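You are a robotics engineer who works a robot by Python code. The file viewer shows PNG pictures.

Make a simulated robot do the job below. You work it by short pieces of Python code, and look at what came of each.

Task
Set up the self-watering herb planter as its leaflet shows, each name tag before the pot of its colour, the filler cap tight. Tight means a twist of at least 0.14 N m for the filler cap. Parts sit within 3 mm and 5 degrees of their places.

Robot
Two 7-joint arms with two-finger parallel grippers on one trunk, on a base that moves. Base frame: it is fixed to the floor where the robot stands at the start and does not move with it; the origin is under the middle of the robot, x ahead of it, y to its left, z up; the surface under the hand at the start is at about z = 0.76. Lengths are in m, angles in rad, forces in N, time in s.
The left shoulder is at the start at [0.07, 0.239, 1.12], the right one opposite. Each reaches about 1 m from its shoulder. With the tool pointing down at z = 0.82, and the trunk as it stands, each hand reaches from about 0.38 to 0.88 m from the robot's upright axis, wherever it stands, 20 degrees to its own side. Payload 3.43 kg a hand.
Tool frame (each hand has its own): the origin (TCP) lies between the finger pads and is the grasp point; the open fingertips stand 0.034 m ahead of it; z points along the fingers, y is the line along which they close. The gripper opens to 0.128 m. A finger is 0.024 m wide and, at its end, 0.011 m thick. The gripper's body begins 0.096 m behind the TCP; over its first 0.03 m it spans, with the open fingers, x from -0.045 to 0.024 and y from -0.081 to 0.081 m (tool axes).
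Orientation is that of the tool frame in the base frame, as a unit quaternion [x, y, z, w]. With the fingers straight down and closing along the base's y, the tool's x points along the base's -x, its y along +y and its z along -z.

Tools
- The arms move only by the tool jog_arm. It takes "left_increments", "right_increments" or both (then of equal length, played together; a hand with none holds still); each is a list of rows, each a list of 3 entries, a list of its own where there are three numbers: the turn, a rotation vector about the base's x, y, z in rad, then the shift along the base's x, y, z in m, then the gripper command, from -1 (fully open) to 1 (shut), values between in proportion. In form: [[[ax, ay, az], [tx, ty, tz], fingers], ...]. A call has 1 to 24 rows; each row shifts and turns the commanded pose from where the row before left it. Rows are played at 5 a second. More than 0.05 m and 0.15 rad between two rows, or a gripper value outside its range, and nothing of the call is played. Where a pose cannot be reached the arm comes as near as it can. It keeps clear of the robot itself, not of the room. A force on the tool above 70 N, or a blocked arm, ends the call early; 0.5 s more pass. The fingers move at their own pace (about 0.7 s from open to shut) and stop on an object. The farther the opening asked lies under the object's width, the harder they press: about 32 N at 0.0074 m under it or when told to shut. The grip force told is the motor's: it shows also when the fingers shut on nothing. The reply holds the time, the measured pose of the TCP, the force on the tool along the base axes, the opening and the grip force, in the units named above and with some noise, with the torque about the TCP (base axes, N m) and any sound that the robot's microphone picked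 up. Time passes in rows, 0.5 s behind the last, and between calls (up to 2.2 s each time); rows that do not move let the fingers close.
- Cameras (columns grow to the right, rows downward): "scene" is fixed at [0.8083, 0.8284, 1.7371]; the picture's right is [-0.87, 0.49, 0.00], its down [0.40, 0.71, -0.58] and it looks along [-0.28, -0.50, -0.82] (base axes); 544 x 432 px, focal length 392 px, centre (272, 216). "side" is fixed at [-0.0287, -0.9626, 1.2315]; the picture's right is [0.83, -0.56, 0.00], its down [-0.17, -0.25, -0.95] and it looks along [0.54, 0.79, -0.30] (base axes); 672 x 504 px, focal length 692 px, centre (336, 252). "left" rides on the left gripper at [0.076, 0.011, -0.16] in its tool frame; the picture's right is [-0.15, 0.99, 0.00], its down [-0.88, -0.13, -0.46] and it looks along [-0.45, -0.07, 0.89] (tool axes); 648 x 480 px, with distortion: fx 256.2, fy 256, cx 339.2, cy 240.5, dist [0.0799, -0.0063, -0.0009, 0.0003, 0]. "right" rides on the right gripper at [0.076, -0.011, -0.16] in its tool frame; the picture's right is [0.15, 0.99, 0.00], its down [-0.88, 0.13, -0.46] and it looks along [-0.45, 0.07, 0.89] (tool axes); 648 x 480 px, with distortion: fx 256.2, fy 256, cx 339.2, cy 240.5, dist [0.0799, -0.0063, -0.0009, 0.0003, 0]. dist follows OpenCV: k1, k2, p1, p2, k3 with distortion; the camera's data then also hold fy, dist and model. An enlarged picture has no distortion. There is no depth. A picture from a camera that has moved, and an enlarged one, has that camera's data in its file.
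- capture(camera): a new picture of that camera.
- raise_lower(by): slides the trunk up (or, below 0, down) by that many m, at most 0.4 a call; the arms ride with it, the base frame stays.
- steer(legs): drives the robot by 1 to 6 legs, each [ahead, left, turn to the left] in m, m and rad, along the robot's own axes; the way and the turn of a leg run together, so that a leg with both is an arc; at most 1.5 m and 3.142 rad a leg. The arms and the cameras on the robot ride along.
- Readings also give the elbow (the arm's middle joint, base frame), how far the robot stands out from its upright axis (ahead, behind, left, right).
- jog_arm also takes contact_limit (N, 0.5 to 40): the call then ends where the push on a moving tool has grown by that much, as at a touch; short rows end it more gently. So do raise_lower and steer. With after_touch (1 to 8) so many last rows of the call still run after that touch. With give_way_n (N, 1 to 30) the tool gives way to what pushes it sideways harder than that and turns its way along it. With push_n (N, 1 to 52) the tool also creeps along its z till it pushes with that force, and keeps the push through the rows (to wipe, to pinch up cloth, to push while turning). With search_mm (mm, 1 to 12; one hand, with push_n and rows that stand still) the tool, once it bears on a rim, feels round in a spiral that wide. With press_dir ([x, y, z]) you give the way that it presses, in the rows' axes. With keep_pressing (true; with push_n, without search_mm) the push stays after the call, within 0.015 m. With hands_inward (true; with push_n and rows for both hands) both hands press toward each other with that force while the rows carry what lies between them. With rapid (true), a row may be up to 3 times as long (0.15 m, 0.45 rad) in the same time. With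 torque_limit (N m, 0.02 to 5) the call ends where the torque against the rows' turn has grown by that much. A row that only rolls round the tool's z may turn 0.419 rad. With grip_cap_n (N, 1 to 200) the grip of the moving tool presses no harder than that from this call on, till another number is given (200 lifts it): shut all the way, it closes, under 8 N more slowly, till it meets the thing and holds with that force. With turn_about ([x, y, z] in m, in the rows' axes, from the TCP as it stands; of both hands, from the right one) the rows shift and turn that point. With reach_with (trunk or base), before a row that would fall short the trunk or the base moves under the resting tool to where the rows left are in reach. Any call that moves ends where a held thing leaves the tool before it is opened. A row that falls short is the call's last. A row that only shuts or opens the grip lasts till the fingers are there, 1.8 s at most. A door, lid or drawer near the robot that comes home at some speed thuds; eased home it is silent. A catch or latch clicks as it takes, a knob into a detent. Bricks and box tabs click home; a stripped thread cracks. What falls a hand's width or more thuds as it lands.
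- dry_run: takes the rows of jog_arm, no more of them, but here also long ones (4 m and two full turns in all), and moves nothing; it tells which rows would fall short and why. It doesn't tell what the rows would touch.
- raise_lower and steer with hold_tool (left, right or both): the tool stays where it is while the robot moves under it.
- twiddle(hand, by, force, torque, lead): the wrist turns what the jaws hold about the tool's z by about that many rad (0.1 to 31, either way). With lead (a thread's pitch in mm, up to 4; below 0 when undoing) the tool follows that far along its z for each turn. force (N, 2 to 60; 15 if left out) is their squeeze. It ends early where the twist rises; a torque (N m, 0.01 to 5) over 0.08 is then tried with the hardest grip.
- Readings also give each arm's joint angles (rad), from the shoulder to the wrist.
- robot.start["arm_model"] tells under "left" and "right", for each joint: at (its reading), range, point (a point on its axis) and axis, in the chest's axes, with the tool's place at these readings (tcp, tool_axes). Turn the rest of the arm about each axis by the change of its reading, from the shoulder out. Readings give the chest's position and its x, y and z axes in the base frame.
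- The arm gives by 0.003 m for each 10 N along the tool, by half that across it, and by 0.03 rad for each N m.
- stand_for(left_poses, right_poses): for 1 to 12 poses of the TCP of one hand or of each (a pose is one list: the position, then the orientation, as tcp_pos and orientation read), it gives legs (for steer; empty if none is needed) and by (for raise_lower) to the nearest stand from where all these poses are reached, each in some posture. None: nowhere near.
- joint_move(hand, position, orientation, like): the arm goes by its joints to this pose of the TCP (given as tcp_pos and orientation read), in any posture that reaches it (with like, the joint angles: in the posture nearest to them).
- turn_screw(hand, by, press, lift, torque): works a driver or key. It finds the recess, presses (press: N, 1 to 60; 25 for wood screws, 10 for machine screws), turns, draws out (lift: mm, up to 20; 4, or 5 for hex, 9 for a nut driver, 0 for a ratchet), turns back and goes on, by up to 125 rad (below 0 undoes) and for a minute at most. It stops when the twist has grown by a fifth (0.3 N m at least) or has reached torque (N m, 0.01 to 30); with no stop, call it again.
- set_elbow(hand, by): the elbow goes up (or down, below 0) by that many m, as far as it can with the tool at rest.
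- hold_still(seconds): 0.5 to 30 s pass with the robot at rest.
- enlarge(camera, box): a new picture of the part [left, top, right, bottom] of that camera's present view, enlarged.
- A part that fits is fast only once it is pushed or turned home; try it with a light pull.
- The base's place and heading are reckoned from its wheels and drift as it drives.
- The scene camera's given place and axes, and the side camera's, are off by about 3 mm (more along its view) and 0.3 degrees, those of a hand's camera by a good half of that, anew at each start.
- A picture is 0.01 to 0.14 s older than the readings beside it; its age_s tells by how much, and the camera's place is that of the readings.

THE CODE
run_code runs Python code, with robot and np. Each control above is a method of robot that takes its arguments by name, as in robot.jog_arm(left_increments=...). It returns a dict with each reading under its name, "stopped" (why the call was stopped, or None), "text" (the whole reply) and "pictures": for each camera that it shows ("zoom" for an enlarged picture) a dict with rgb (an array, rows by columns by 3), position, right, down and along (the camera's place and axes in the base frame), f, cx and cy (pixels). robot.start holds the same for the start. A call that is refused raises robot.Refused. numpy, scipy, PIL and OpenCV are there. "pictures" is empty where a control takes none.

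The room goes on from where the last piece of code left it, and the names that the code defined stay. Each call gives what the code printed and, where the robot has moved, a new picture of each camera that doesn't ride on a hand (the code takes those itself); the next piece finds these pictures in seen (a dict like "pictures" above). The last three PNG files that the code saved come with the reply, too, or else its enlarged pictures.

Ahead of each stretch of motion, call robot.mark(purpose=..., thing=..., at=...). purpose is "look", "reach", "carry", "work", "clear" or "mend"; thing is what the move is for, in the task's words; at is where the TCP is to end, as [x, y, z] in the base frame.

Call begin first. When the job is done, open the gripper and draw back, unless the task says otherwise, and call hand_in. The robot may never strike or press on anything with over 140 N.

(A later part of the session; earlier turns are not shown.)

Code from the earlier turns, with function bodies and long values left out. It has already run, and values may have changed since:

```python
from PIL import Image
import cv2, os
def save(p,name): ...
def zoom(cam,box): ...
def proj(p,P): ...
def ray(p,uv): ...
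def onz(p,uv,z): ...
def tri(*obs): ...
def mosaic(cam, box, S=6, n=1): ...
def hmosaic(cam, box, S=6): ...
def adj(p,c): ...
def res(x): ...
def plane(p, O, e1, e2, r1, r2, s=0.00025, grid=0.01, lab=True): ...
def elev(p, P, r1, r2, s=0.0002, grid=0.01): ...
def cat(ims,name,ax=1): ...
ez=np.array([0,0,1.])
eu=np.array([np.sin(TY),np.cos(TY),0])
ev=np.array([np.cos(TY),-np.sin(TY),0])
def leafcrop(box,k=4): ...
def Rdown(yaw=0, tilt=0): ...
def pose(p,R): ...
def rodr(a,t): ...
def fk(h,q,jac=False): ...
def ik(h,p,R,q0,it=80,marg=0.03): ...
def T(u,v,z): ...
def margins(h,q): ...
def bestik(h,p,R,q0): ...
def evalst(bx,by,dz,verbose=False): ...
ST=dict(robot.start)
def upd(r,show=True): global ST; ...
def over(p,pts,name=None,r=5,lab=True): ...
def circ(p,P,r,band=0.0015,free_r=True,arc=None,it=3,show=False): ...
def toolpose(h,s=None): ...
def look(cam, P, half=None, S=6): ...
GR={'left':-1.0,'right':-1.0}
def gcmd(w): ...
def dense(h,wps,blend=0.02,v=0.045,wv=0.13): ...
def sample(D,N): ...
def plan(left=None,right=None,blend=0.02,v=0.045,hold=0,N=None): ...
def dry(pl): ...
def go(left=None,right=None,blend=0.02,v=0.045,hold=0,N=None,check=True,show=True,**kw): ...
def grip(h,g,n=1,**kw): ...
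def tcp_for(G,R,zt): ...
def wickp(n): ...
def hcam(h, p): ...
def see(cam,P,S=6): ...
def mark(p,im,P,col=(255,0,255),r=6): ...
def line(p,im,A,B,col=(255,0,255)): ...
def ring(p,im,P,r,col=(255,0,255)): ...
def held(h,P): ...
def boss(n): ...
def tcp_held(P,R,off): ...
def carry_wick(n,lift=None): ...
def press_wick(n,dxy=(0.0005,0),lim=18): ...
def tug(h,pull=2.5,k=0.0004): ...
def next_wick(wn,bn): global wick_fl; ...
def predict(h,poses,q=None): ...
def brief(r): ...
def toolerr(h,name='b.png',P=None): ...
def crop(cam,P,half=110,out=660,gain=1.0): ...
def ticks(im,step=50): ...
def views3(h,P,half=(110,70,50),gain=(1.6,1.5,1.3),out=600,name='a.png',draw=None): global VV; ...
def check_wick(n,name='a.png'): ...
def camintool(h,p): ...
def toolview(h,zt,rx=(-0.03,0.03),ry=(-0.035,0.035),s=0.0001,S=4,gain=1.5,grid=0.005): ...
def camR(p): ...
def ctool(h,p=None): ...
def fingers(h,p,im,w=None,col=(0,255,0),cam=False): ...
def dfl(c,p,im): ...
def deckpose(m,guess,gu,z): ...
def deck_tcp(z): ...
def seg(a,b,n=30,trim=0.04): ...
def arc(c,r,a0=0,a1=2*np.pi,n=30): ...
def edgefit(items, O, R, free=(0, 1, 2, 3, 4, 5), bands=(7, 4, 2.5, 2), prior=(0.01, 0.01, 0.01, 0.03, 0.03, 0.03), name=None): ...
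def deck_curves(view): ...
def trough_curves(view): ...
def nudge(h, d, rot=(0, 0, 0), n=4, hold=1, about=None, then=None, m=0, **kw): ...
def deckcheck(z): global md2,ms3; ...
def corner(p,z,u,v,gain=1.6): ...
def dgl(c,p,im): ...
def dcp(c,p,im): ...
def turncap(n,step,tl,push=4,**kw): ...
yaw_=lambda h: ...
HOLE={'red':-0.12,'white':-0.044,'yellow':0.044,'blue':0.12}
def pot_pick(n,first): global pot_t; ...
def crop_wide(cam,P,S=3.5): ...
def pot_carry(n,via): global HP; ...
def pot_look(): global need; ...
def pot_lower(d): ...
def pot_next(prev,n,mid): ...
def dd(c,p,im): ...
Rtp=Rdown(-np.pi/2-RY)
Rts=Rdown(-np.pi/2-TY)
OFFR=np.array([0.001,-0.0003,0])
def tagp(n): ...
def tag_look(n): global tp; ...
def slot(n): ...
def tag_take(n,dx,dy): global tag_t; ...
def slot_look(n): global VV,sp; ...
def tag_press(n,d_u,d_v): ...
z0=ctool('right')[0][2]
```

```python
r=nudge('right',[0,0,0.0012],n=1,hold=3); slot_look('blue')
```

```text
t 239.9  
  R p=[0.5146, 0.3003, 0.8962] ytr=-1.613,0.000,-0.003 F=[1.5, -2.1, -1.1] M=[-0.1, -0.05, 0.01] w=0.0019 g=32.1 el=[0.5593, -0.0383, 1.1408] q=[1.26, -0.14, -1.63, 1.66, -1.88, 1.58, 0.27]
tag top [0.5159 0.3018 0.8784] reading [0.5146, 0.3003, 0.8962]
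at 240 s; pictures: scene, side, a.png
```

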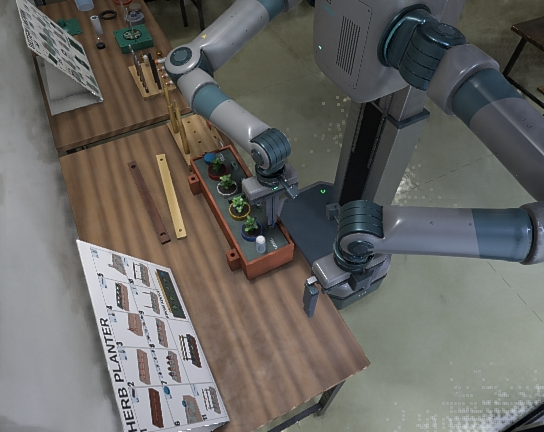

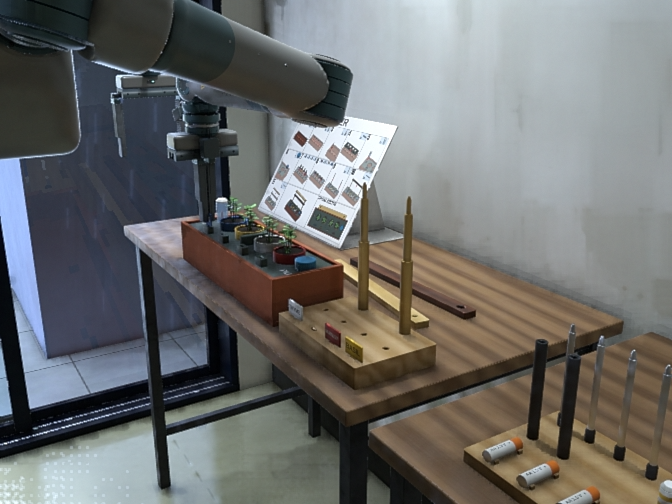

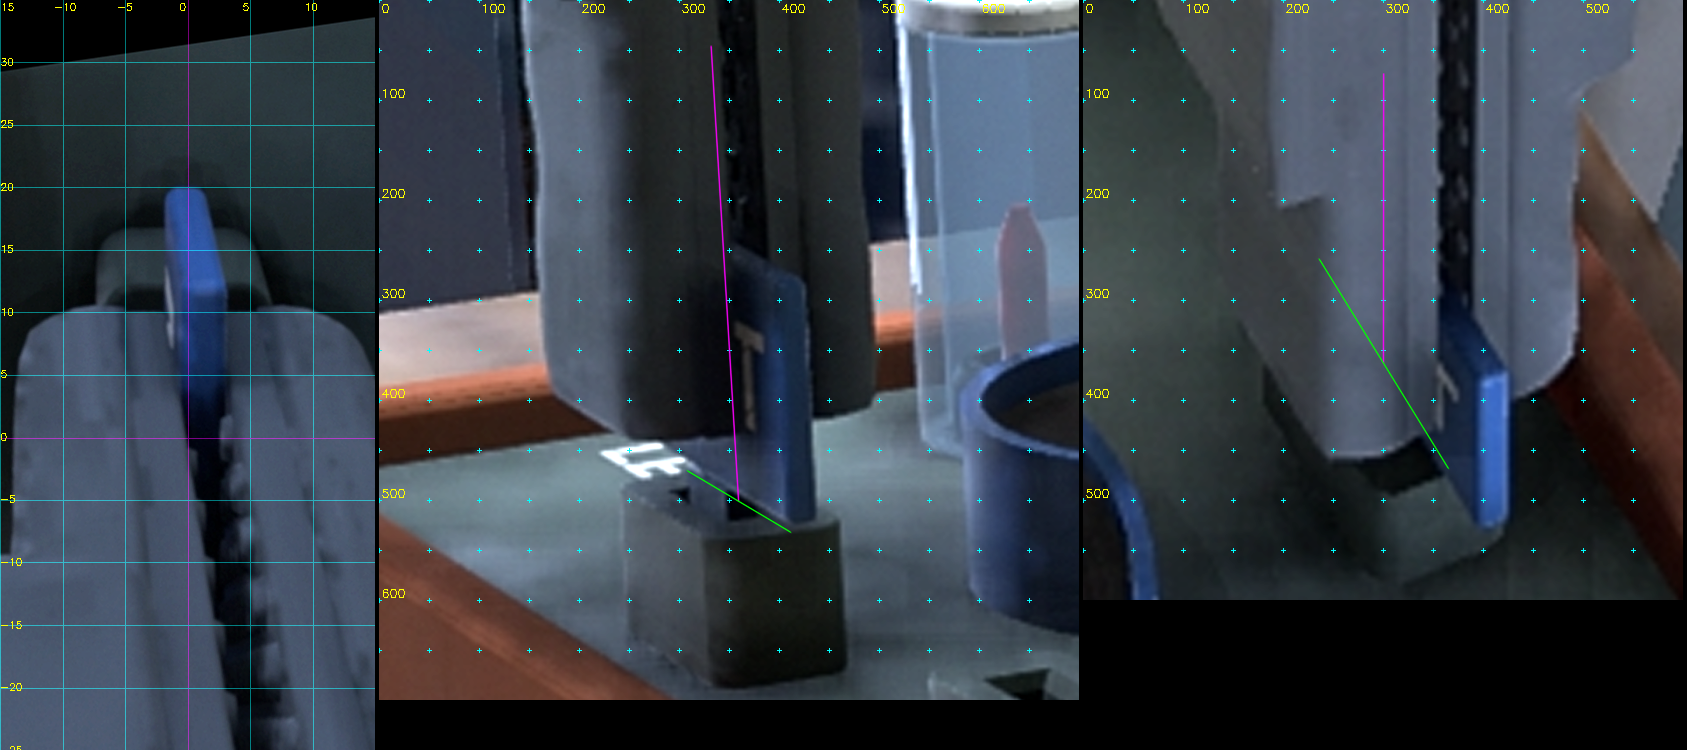

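```python
robot.mark(purpose='work',thing='blue name tag',at=[0.5146,0.3003,0.8935])
r=nudge('right',[0.0003,-0.0004,0.0115],n=3,hold=0)
r=nudge('right',[0,0,-0.012],n=3,then=[0,0,-0.012],m=6,hold=3,contact_limit=32)
slot_look('blue')
```

```text
t 241.1  
  R p=[0.5148, 0.3011, 0.9063] ytr=-1.613,-0.003,-0.003 F=[0.1, -0.8, -0.3] M=[-0.01, 0.01, -0.02] w=0.0019 g=32.1 el=[0.5629, -0.0356, 1.1437] q=[1.27, -0.14, -1.61, 1.67, -1.87, 1.59, 0.28]
t 243.6  
  R p=[0.5165, 0.3004, 0.8937] ytr=-1.613,-0.001,-0.001 F=[-0.8, -5.5, 24.5] M=[-0.26, 0.04, 0.02] w=0.0019 g=32.0 el=[0.5578, -0.0363, 1.1374] q=[1.25, -0.14, -1.63, 1.65, -1.88, 1.58, 0.27]
tag top [0.517  0.2995 0.8764] reading [0.5165, 0.3004, 0.8937]
at 244 s; pictures: scene, side, a.png
```

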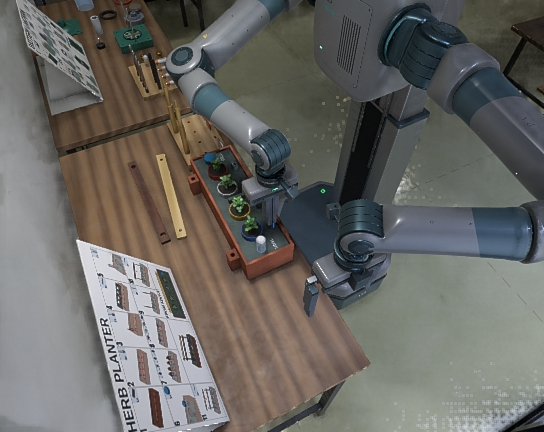

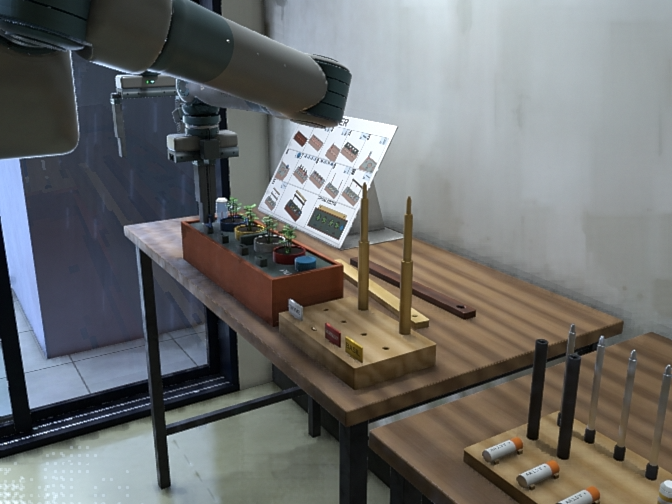

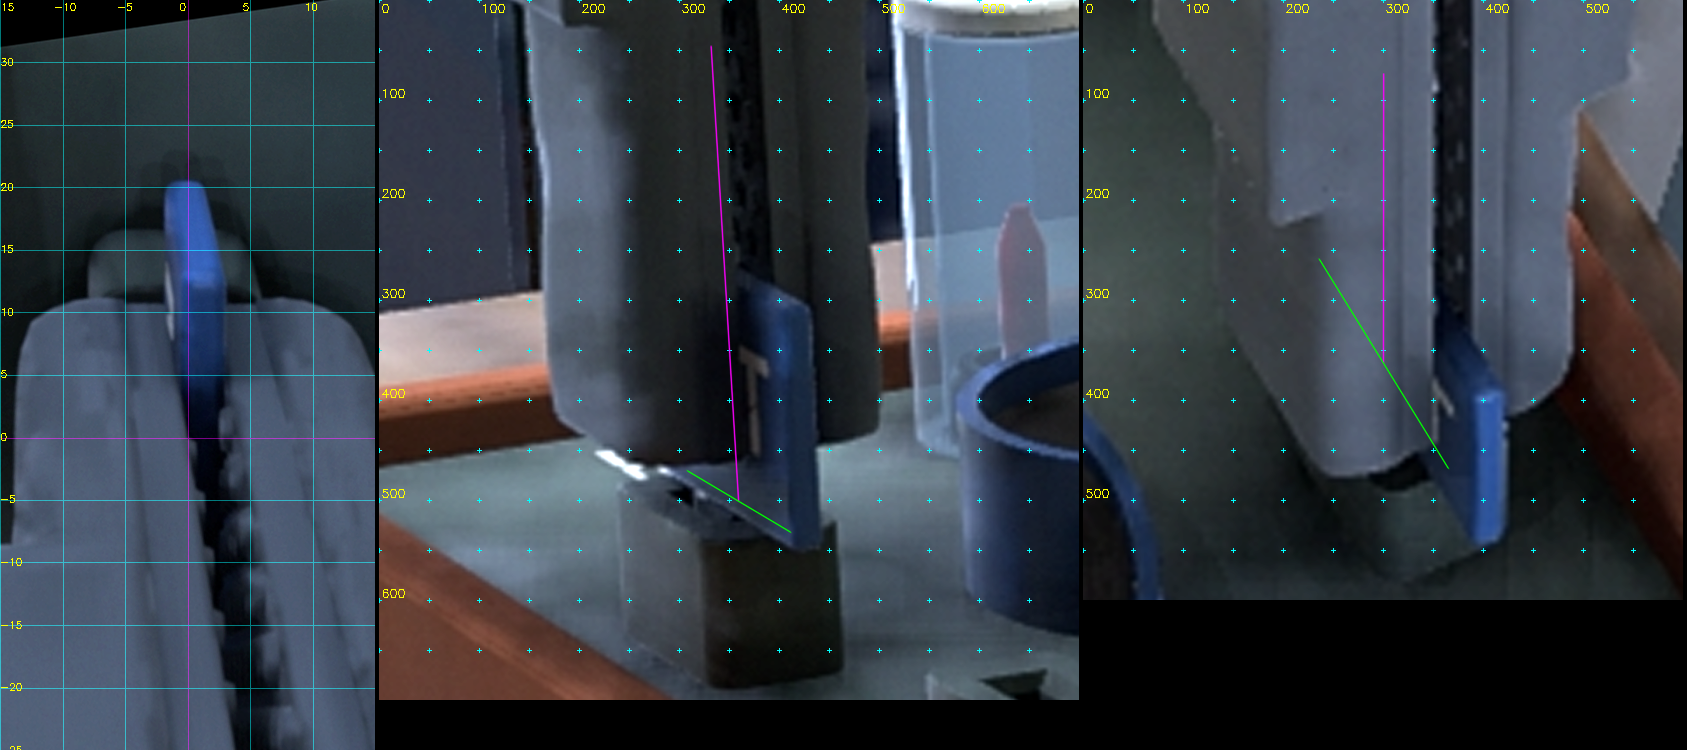

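```python
def tag_release(n):
    t,R=toolpose('right'); F=ST['right_force']; dz=max(0,(F[2]-1.5))*0.00034
    robot.mark(purpose='clear',thing=n+' name tag',at=[t[0],t[1],0.935])
    g=gcmd(0.016); GR['right']=g
    return upd(robot.jog_arm(right_increments=[[[0,0,0],[0,0,dz],1],[[0,0,0],[0,0,0],1],[[0,0,0],[0,0,0],g],[[0,0,0],[0,0,0],g]]))
def tag_reach(n):
    a=tagp(n)+OFFR; t,R=toolpose('right')
    robot.mark(purpose='reach',thing=n+' name tag',at=(a+ez*0.8345).tolist())
    r=go(right=[([t[0],t[1],0.937],Rts,None,0.025),([a[0],a[1],0.93],Rtp,gcmd(0.022)),(a+ez*0.862,Rtp,None,0.025)],blend=0.012,hold=2)
    im=tag_look(n); Image.fromarray(im).save('a.png'); return im
tag_release('blue'); im=tag_reach('yellow')
cat([im,crop('side',slot('blue')+ez*0.012,100,600,1.4)['rgb']],'a.png')
```

```text
t 244.7  
  R p=[0.5148, 0.3012, 0.8908] ytr=-1.613,-0.003,-0.011 F=[-0.1, 0.6, 0.2] M=[-0.01, -0.01, 0.02] w=0.0164 g=0.0 el=[0.5568, -0.0364, 1.1381] q=[1.25, -0.14, -1.63, 1.65, -1.88, 1.57, 0.27]
t 249.0  
  R p=[0.4859, -0.253, 0.8629] ytr=-1.610,-0.002,0.007 F=[0.1, -0.6, -0.1] M=[-0.01, 0.02, 0.02] w=0.0213 g=0.0 el=[0.3093, -0.5276, 1.2044] q=[1.19, 1.26, -1.7, 2.29, -2.0, 1.29, -0.43]
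ctool [ 0.4867 -0.2528  0.8626] minus reading [ 0.0008  0.0002 -0.0003]
at 249 s; pictures: scene, side, a.png
```

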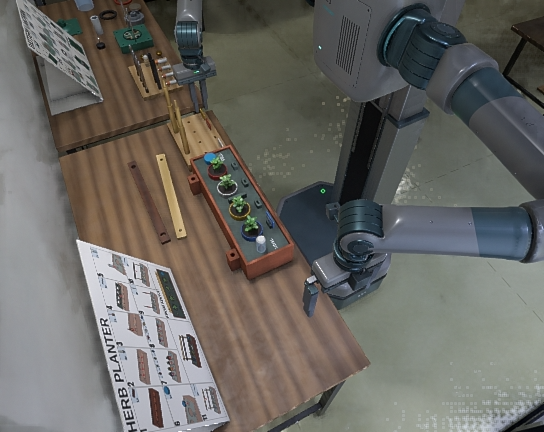

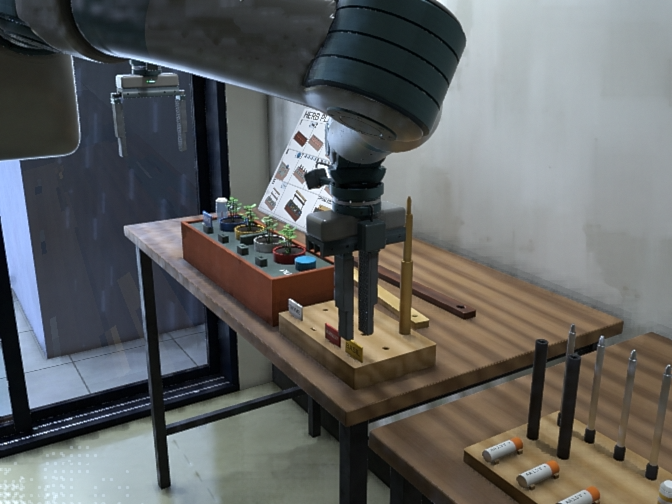

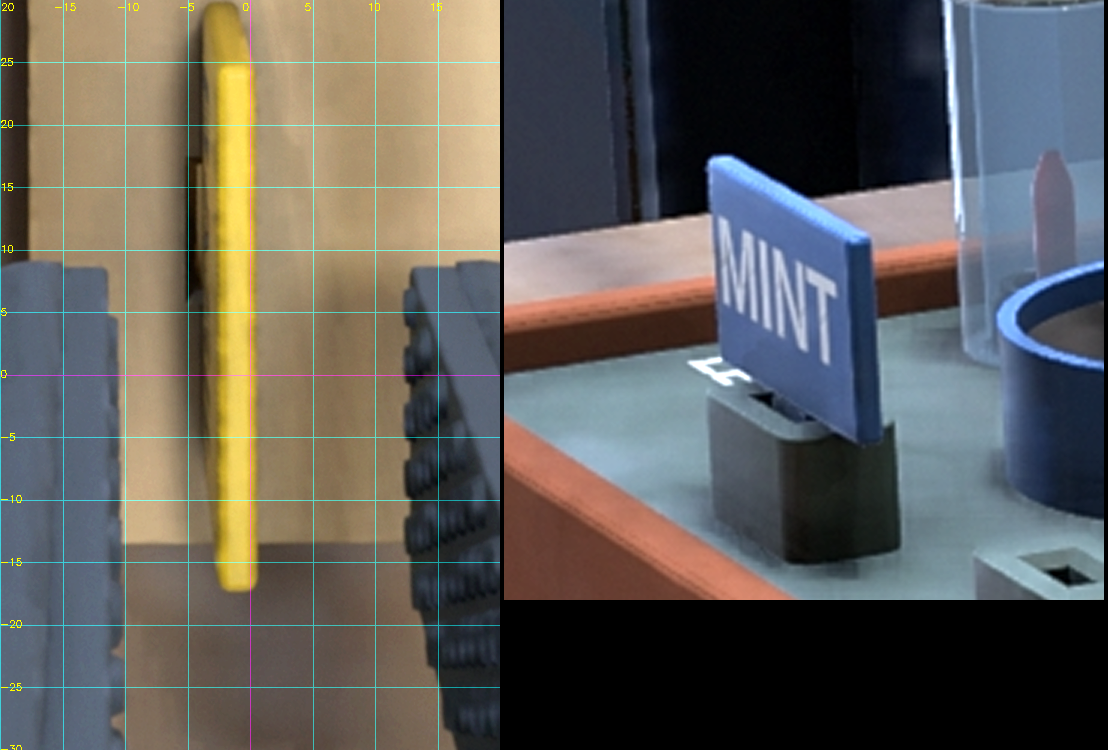

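```python
tag_take('yellow',0.0037,-0.0011)
```

```text
t 250.4  
  R p=[0.4848, -0.2476, 0.8366] ytr=-1.616,0.003,0.000 F=[0.2, 0.3, 0.9] M=[-0.03, 0.01, 0.04] w=0.0213 g=0.0 el=[0.3197, -0.5192, 1.192] q=[1.14, 1.22, -1.71, 2.26, -2.05, 1.26, -0.4]
t 251.0  
  R p=[0.4844, -0.2476, 0.8362] ytr=-1.616,0.003,-0.003 F=[0.6, 0.3, 0.4] M=[0.01, -0.01, 0.03] w=0.0021 g=31.6 el=[0.3197, -0.5192, 1.192] q=[1.14, 1.22, -1.71, 2.26, -2.05, 1.26, -0.4]
tag top in tool [0.     0.     0.0184]
ctool [ 0.4844 -0.2475  0.8369] minus reading [-0.      0.0001  0.0007]
t 254.9  
  R p=[0.514, 0.2231, 0.915] ytr=-1.605,-0.003,-0.003 F=[0.7, 0.4, 0.0] M=[0.0, -0.01, 0.01] w=0.0021 g=32.4 el=[0.5736, -0.1133, 1.1456] q=[1.28, 0.04, -1.6, 1.89, -1.86, 1.61, 0.31]
tag top [0.5133 0.2218 0.8957] reading [0.514, 0.2231, 0.915]
at 255 s; pictures: scene, side, b.png, a.png
```

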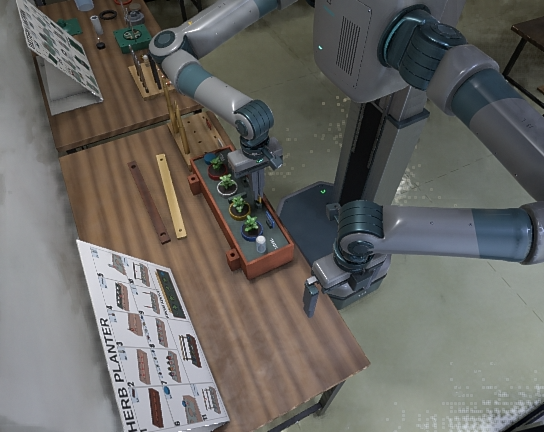

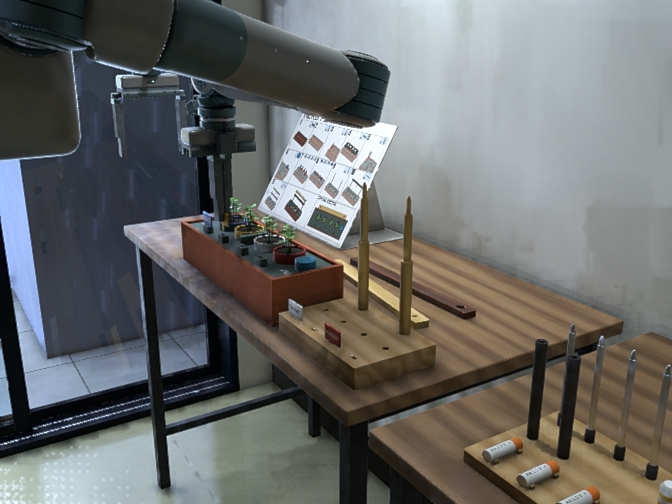

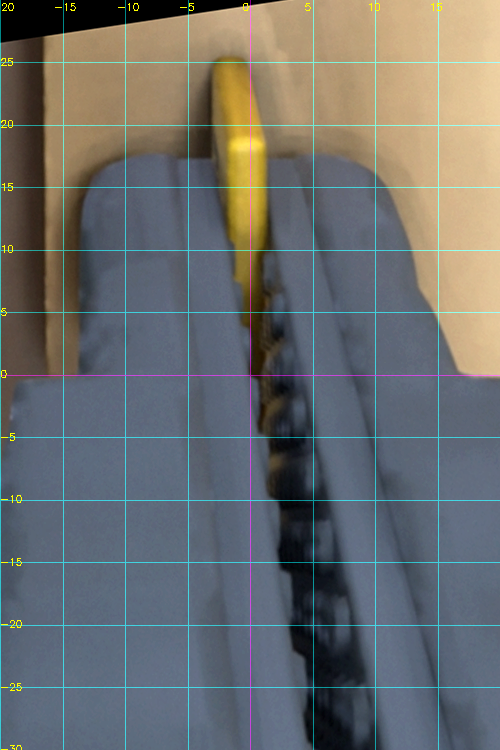

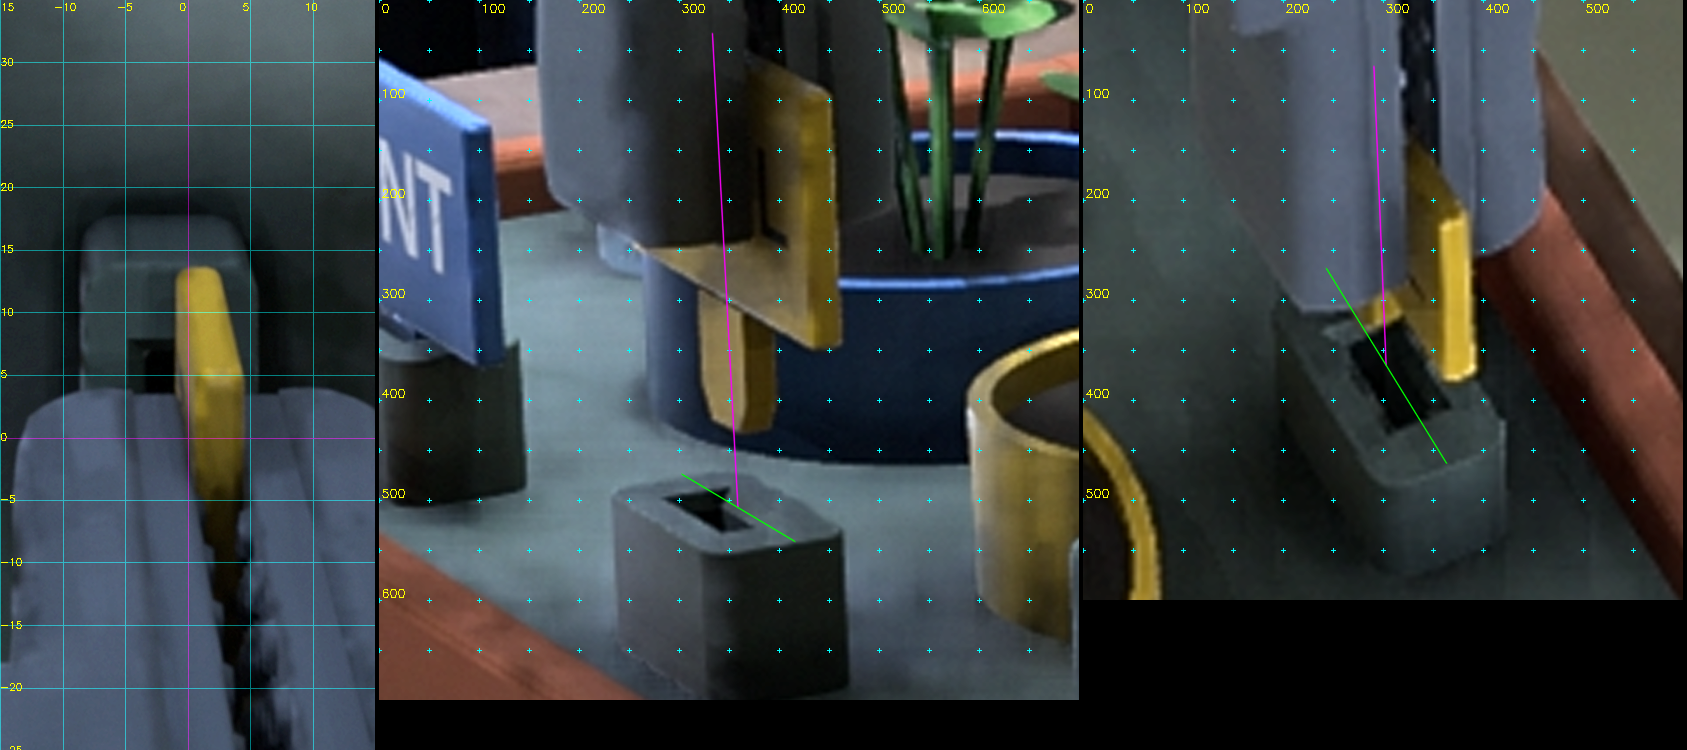

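```python
r=tag_press('yellow',0.0023,-0.0011); slot_look('yellow'); os.replace('a.png','d.png')
t,R=ctool('right'); ok=(t+R.apply(tag_t))[2]-0.8543<0.0255 and not any('snap' in l for l in [r['text']])
print(ok)
if ok:
    tag_release('yellow'); im=tag_reach('white'); cat([im,crop('side',slot('yellow')+ez*0.012,100,600,1.4)['rgb']],'a.png')
Image.open('d.png').save('d.png')
```

```text
t 257.5  
  R p=[0.512, 0.2257, 0.8952] ytr=-1.605,-0.001,0.001 F=[1.6, 0.1, 8.9] M=[-0.08, -0.08, 0.03] w=0.0021 g=31.8 el=[0.5669, -0.1095, 1.1329] q=[1.25, 0.04, -1.63, 1.87, -1.9, 1.59, 0.3]
tag top above slot 0.02288004402691346
tag top [0.5133 0.2245 0.8772] reading [0.512, 0.2257, 0.8952]
True
t 258.6  
  R p=[0.5127, 0.2251, 0.8926] ytr=-1.605,-0.003,-0.000 F=[0.6, 0.6, -0.3] M=[-0.02, 0.01, 0.01] w=0.016 g=0.2 el=[0.5702, -0.1098, 1.1329] q=[1.25, 0.04, -1.63, 1.87, -1.9, 1.59, 0.3]
t 261.8  
  R p=[0.4904, -0.0818, 0.8623] ytr=-1.613,0.002,-0.004 F=[-0.4, 0.4, 0.3] M=[-0.02, -0.01, -0.02] w=0.0221 g=0.0 el=[0.458, -0.4169, 1.1503] q=[1.19, 0.81, -1.69, 2.33, -2.04, 1.48, 0.03]
ctool [ 0.4908 -0.081   0.8635] minus reading [0.0004 0.0008 0.0012]
at 262 s; pictures: scene, side, a.png, d.png
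```

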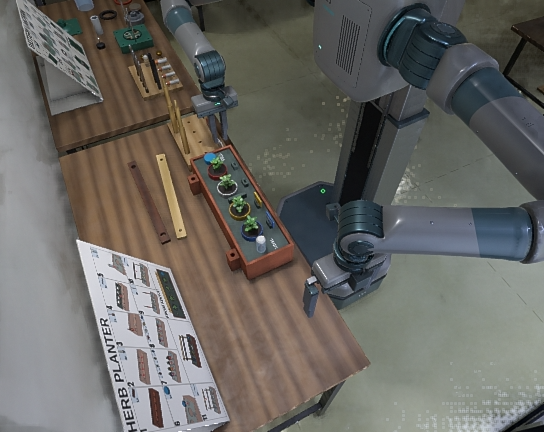

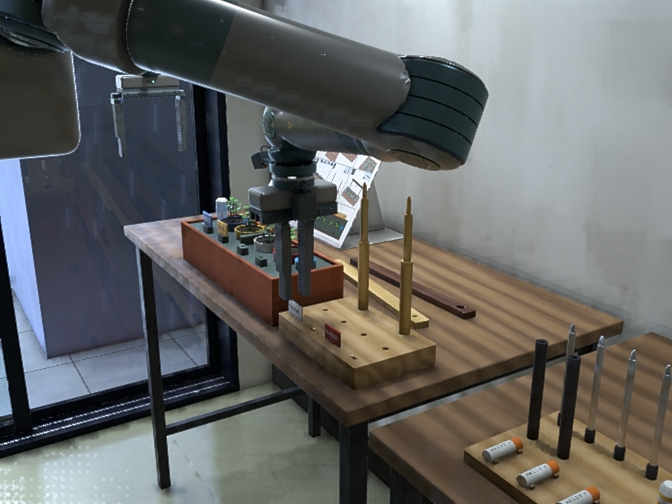

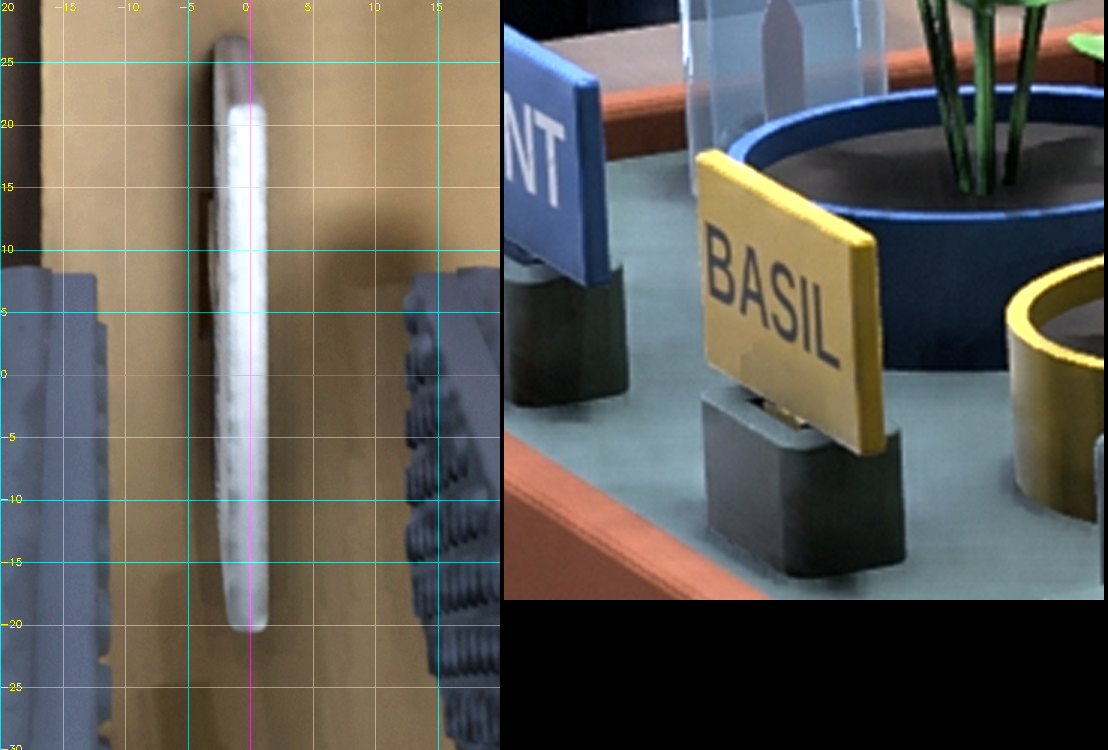

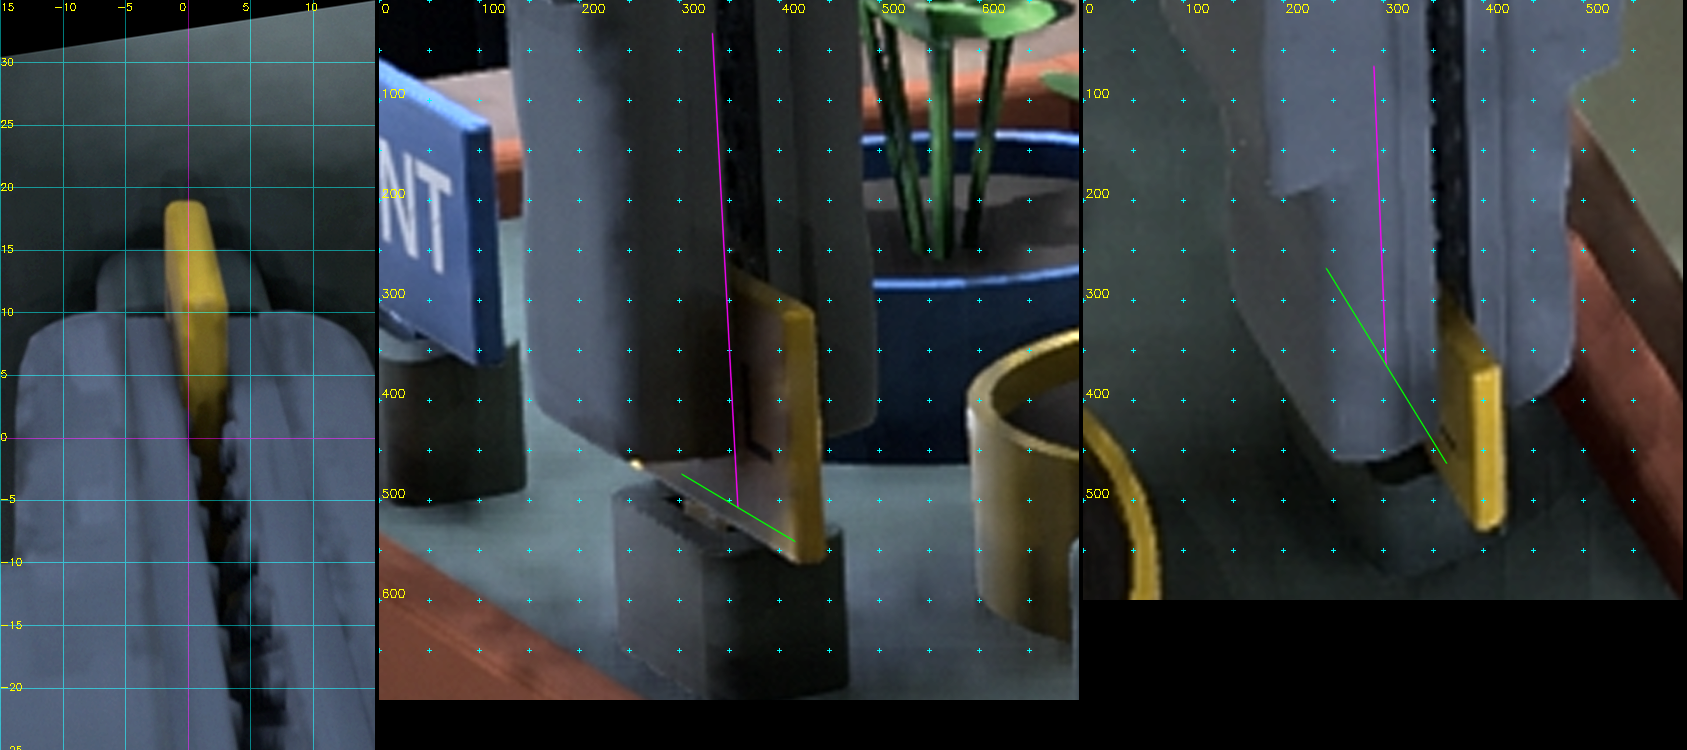

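```python
tag_take('white',0.0004,-0.0003)
```

```text
t 263.1  
  R p=[0.4905, -0.0814, 0.8344] ytr=-1.613,-0.002,0.010 F=[-0.1, -0.7, -0.5] M=[0.01, 0.01, 0.02] w=0.0221 g=0.1 el=[0.4504, -0.413, 1.1291] q=[1.13, 0.8, -1.71, 2.29, -2.11, 1.44, 0.02]
t 263.7  
  R p=[0.4907, -0.0814, 0.8339] ytr=-1.613,-0.000,0.008 F=[-0.9, -0.6, 1.0] M=[-0.01, 0.03, 0.0] w=0.0018 g=31.7 el=[0.4504, -0.413, 1.1291] q=[1.13, 0.8, -1.71, 2.29, -2.11, 1.44, 0.02]
tag top in tool [0.     0.     0.0152]
ctool [ 0.4925 -0.0811  0.8337] minus reading [ 0.0018  0.0003 -0.0002]
t 266.6  
  R p=[0.5105, 0.1356, 0.9118] ytr=-1.612,-0.004,-0.002 F=[0.1, 0.1, -0.4] M=[0.0, 0.02, 0.0] w=0.0018 g=32.4 el=[0.5658, -0.2025, 1.1442] q=[1.28, 0.25, -1.61, 2.09, -1.87, 1.61, 0.31]
tag top [0.5105 0.1351 0.8975] reading [0.5105, 0.1356, 0.9118]
at 267 s; pictures: scene, side, b.png, a.png
```

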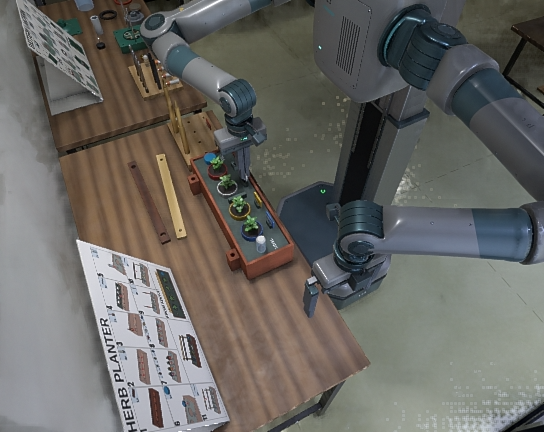

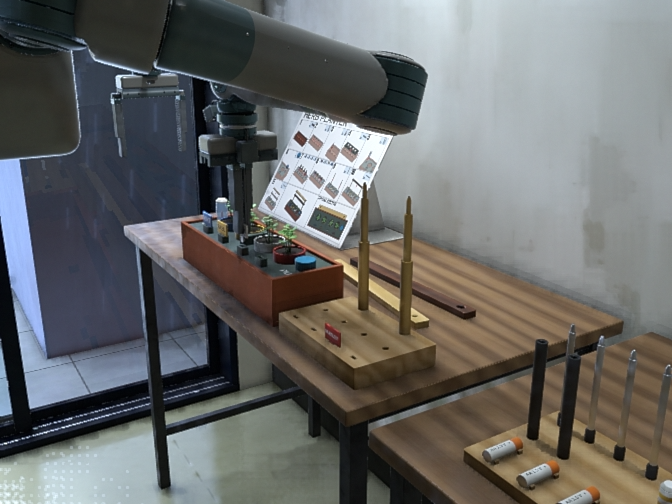

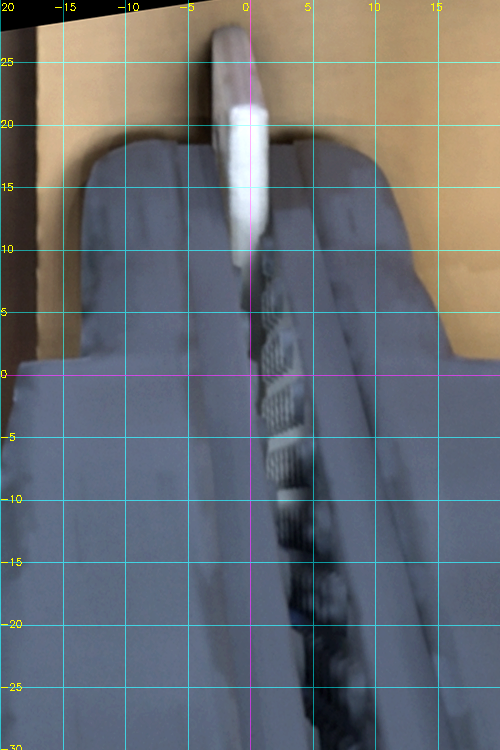

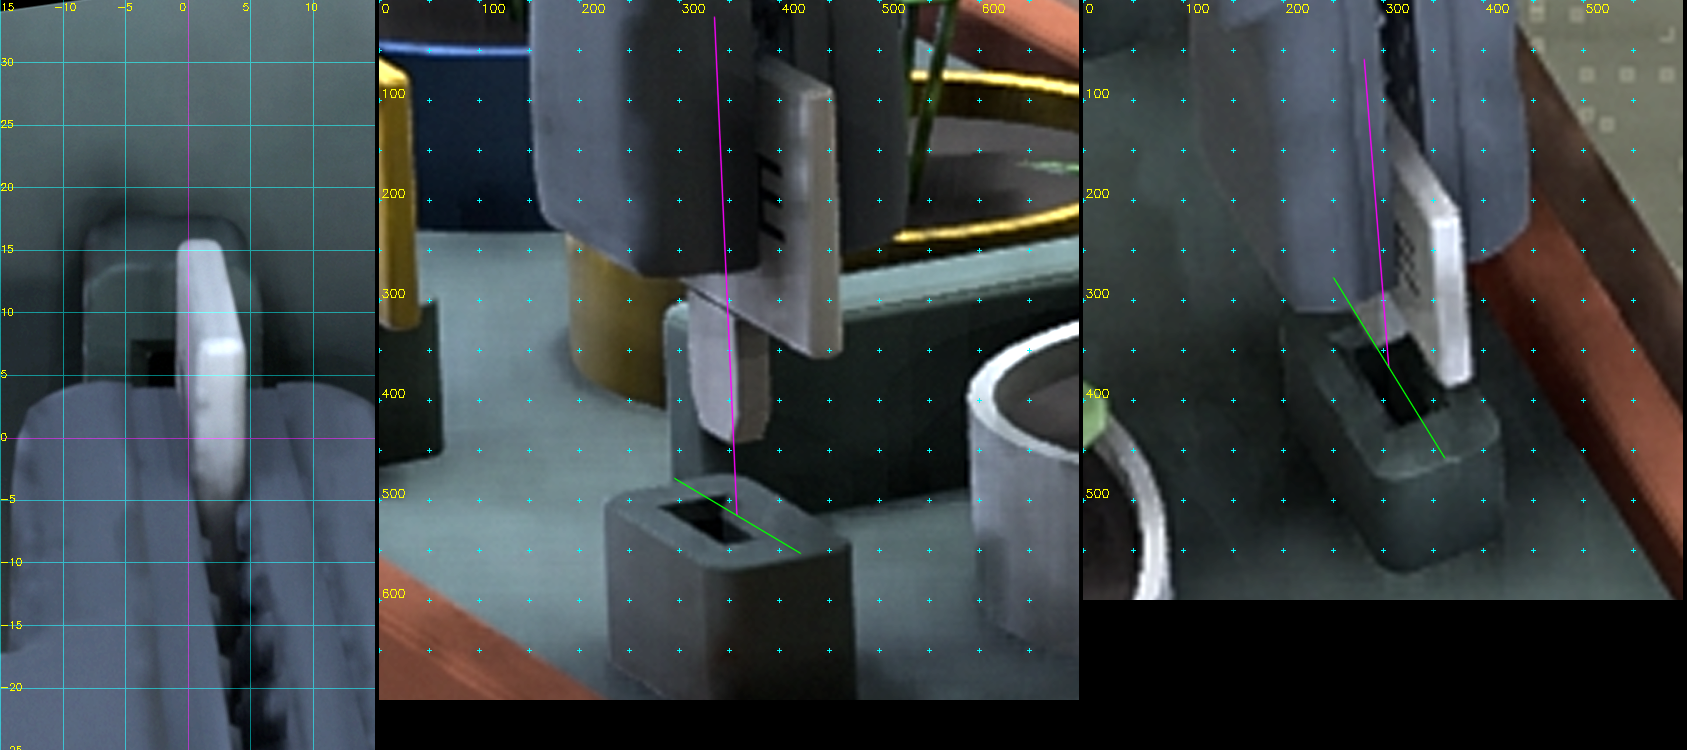

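```python
r=tag_press('white',-0.0004,-0.001); slot_look('white'); os.replace('a.png','d.png')
t,R=ctool('right'); ok=(t+R.apply(tag_t))[2]-0.8543<0.026 and r['right_force'][2]>1 or (r['stopped'] and (t+R.apply(tag_t))[2]-0.8543<0.026)
print(ok)
if ok:
    tag_release('white'); im=tag_reach('red'); cat([im,crop('side',slot('white')+ez*0.012,100,600,1.4)['rgb']],'a.png')
Image.open('d.png').save('d.png')
```

```text
t 269.2  
  R p=[0.5101, 0.1339, 0.8934] ytr=-1.612,-0.004,-0.002 F=[-0.8, 1.5, 12.6] M=[-0.07, 0.01, 0.03] w=0.0018 g=32.0 el=[0.5634, -0.2022, 1.1372] q=[1.25, 0.25, -1.64, 2.07, -1.92, 1.59, 0.3]
tag top above slot 0.02221438700104017
tag top [0.51   0.1335 0.8765] reading [0.5101, 0.1339, 0.8934]
True
t 270.3  
  R p=[0.5092, 0.1341, 0.8914] ytr=-1.612,-0.003,-0.003 F=[0.0, 0.0, 0.2] M=[0.0, 0.02, -0.02] w=0.0159 g=0.0 el=[0.5634, -0.2022, 1.1372] q=[1.25, 0.25, -1.64, 2.07, -1.92, 1.59, 0.3]
t 273.7  
  R p=[0.4865, -0.1945, 0.8617] ytr=-1.608,-0.000,0.000 F=[-0.3, -0.7, 0.5] M=[0.0, -0.02, -0.01] w=0.0222 g=0.0 el=[0.3593, -0.4955, 1.1796] q=[1.18, 1.12, -1.68, 2.33, -2.02, 1.36, -0.26]
ctool [ 0.4881 -0.1947  0.8613] minus reading [ 0.0016 -0.0002 -0.0004]
at 274 s; pictures: scene, side, a.png, d.png
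```

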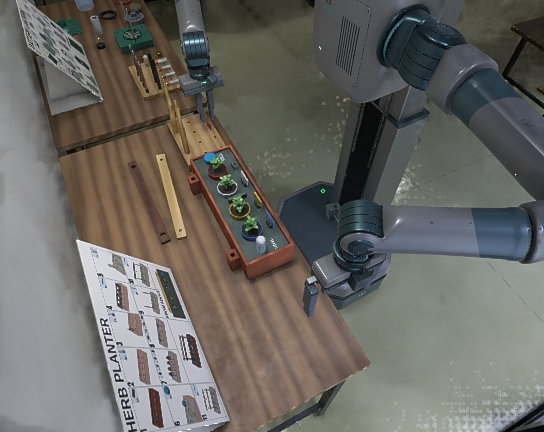

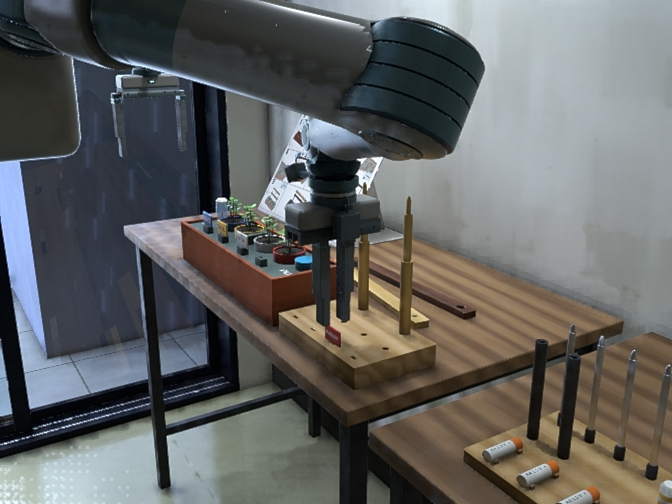

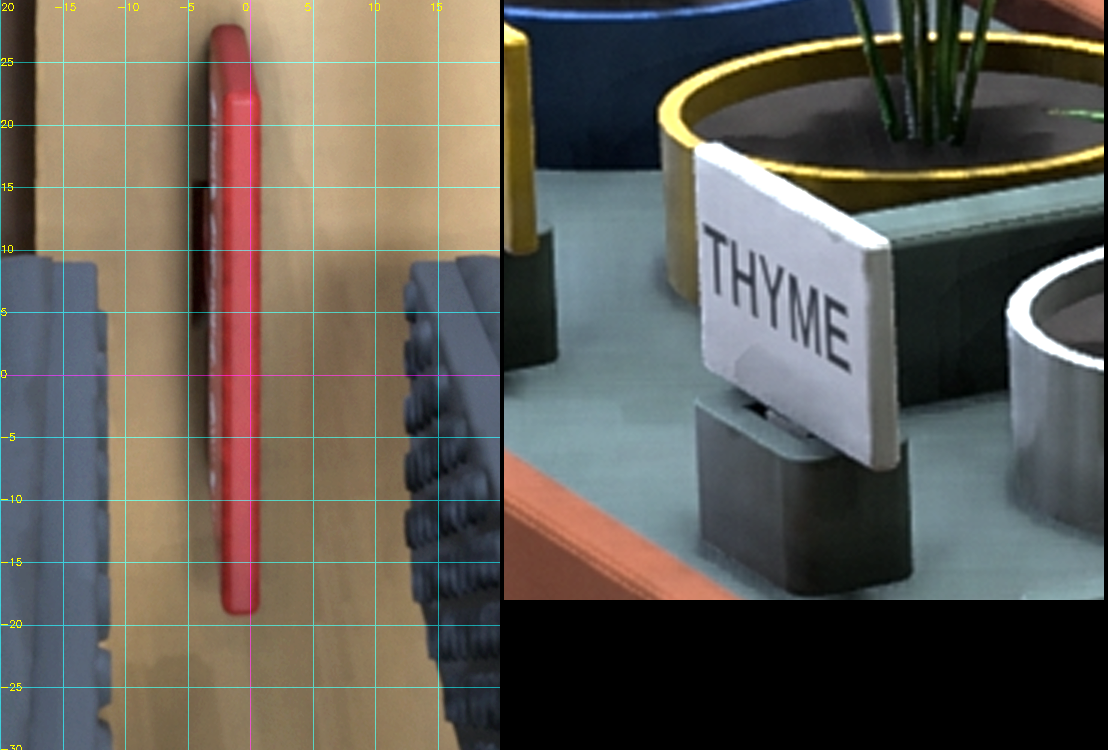

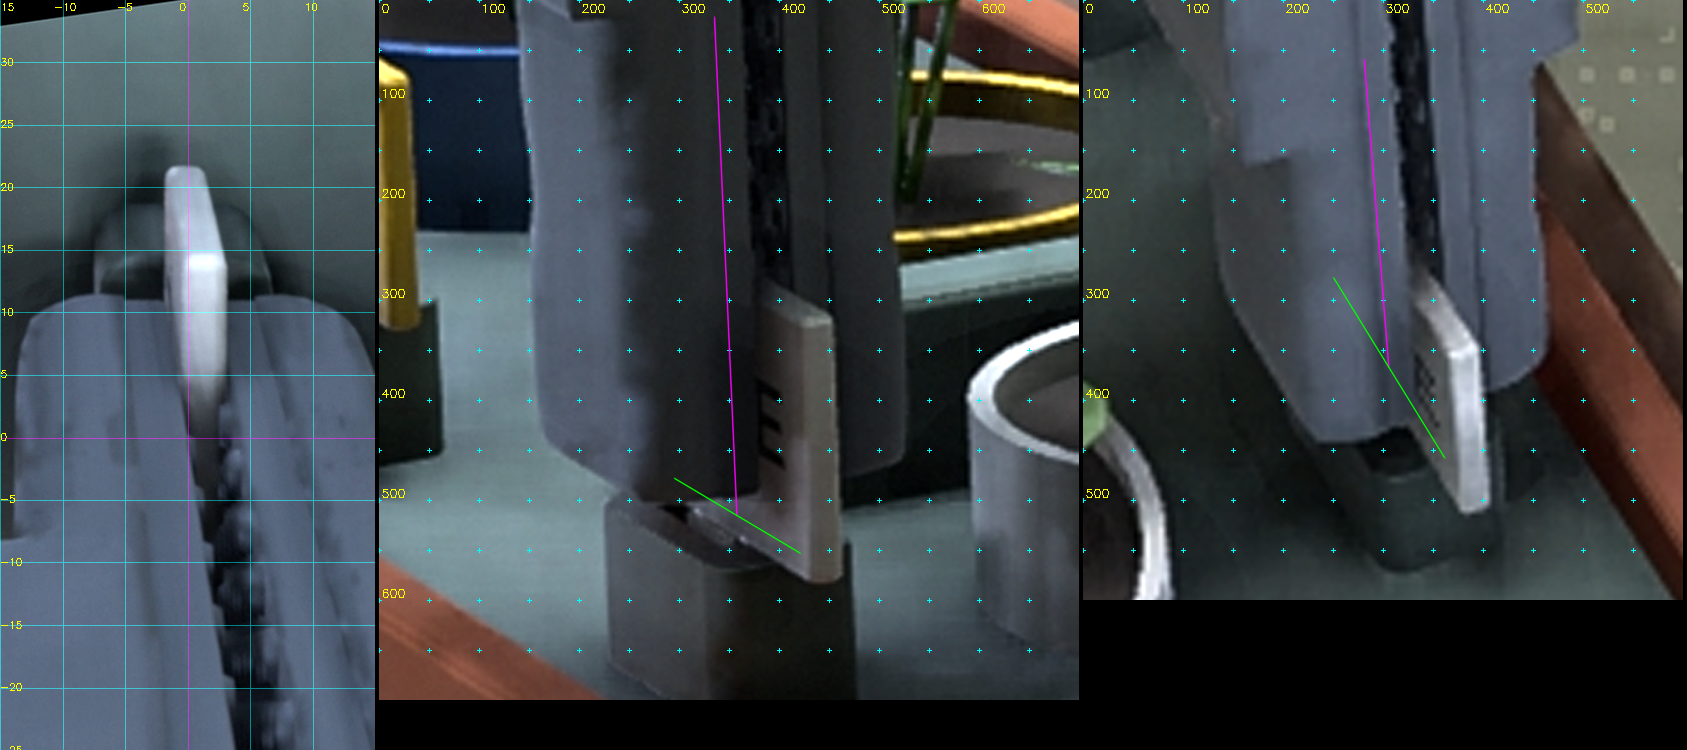

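```python
tag_take('red',0.0012,-0.0007)
```

```text
t 275.1  
  R p=[0.4867, -0.1936, 0.836] ytr=-1.619,-0.001,-0.001 F=[0.1, -0.6, -0.3] M=[0.01, 0.02, 0.0] w=0.0222 g=0.1 el=[0.3602, -0.4938, 1.1685] q=[1.13, 1.1, -1.69, 2.3, -2.08, 1.33, -0.25]
t 275.6  
  R p=[0.4867, -0.1935, 0.8356] ytr=-1.619,0.000,-0.003 F=[0.9, -1.0, 0.9] M=[-0.01, -0.06, 0.02] w=0.0021 g=31.8 el=[0.3602, -0.4938, 1.1685] q=[1.13, 1.1, -1.69, 2.3, -2.08, 1.33, -0.25]
tag top in tool [0.     0.     0.0164]
ctool [ 0.4865 -0.1943  0.8349] minus reading [-0.0002 -0.0008 -0.0007]
t 278.5  
  R p=[0.5069, 0.0585, 0.9137] ytr=-1.609,-0.002,0.007 F=[0.2, 1.0, 0.2] M=[-0.01, -0.01, 0.01] w=0.0019 g=31.5 el=[0.5475, -0.2783, 1.1505] q=[1.28, 0.43, -1.62, 2.23, -1.89, 1.6, 0.26]
tag top [0.5083 0.0583 0.8962] reading [0.5069, 0.0585, 0.9137]
at 279 s; pictures: scene, side, b.png, a.png
```

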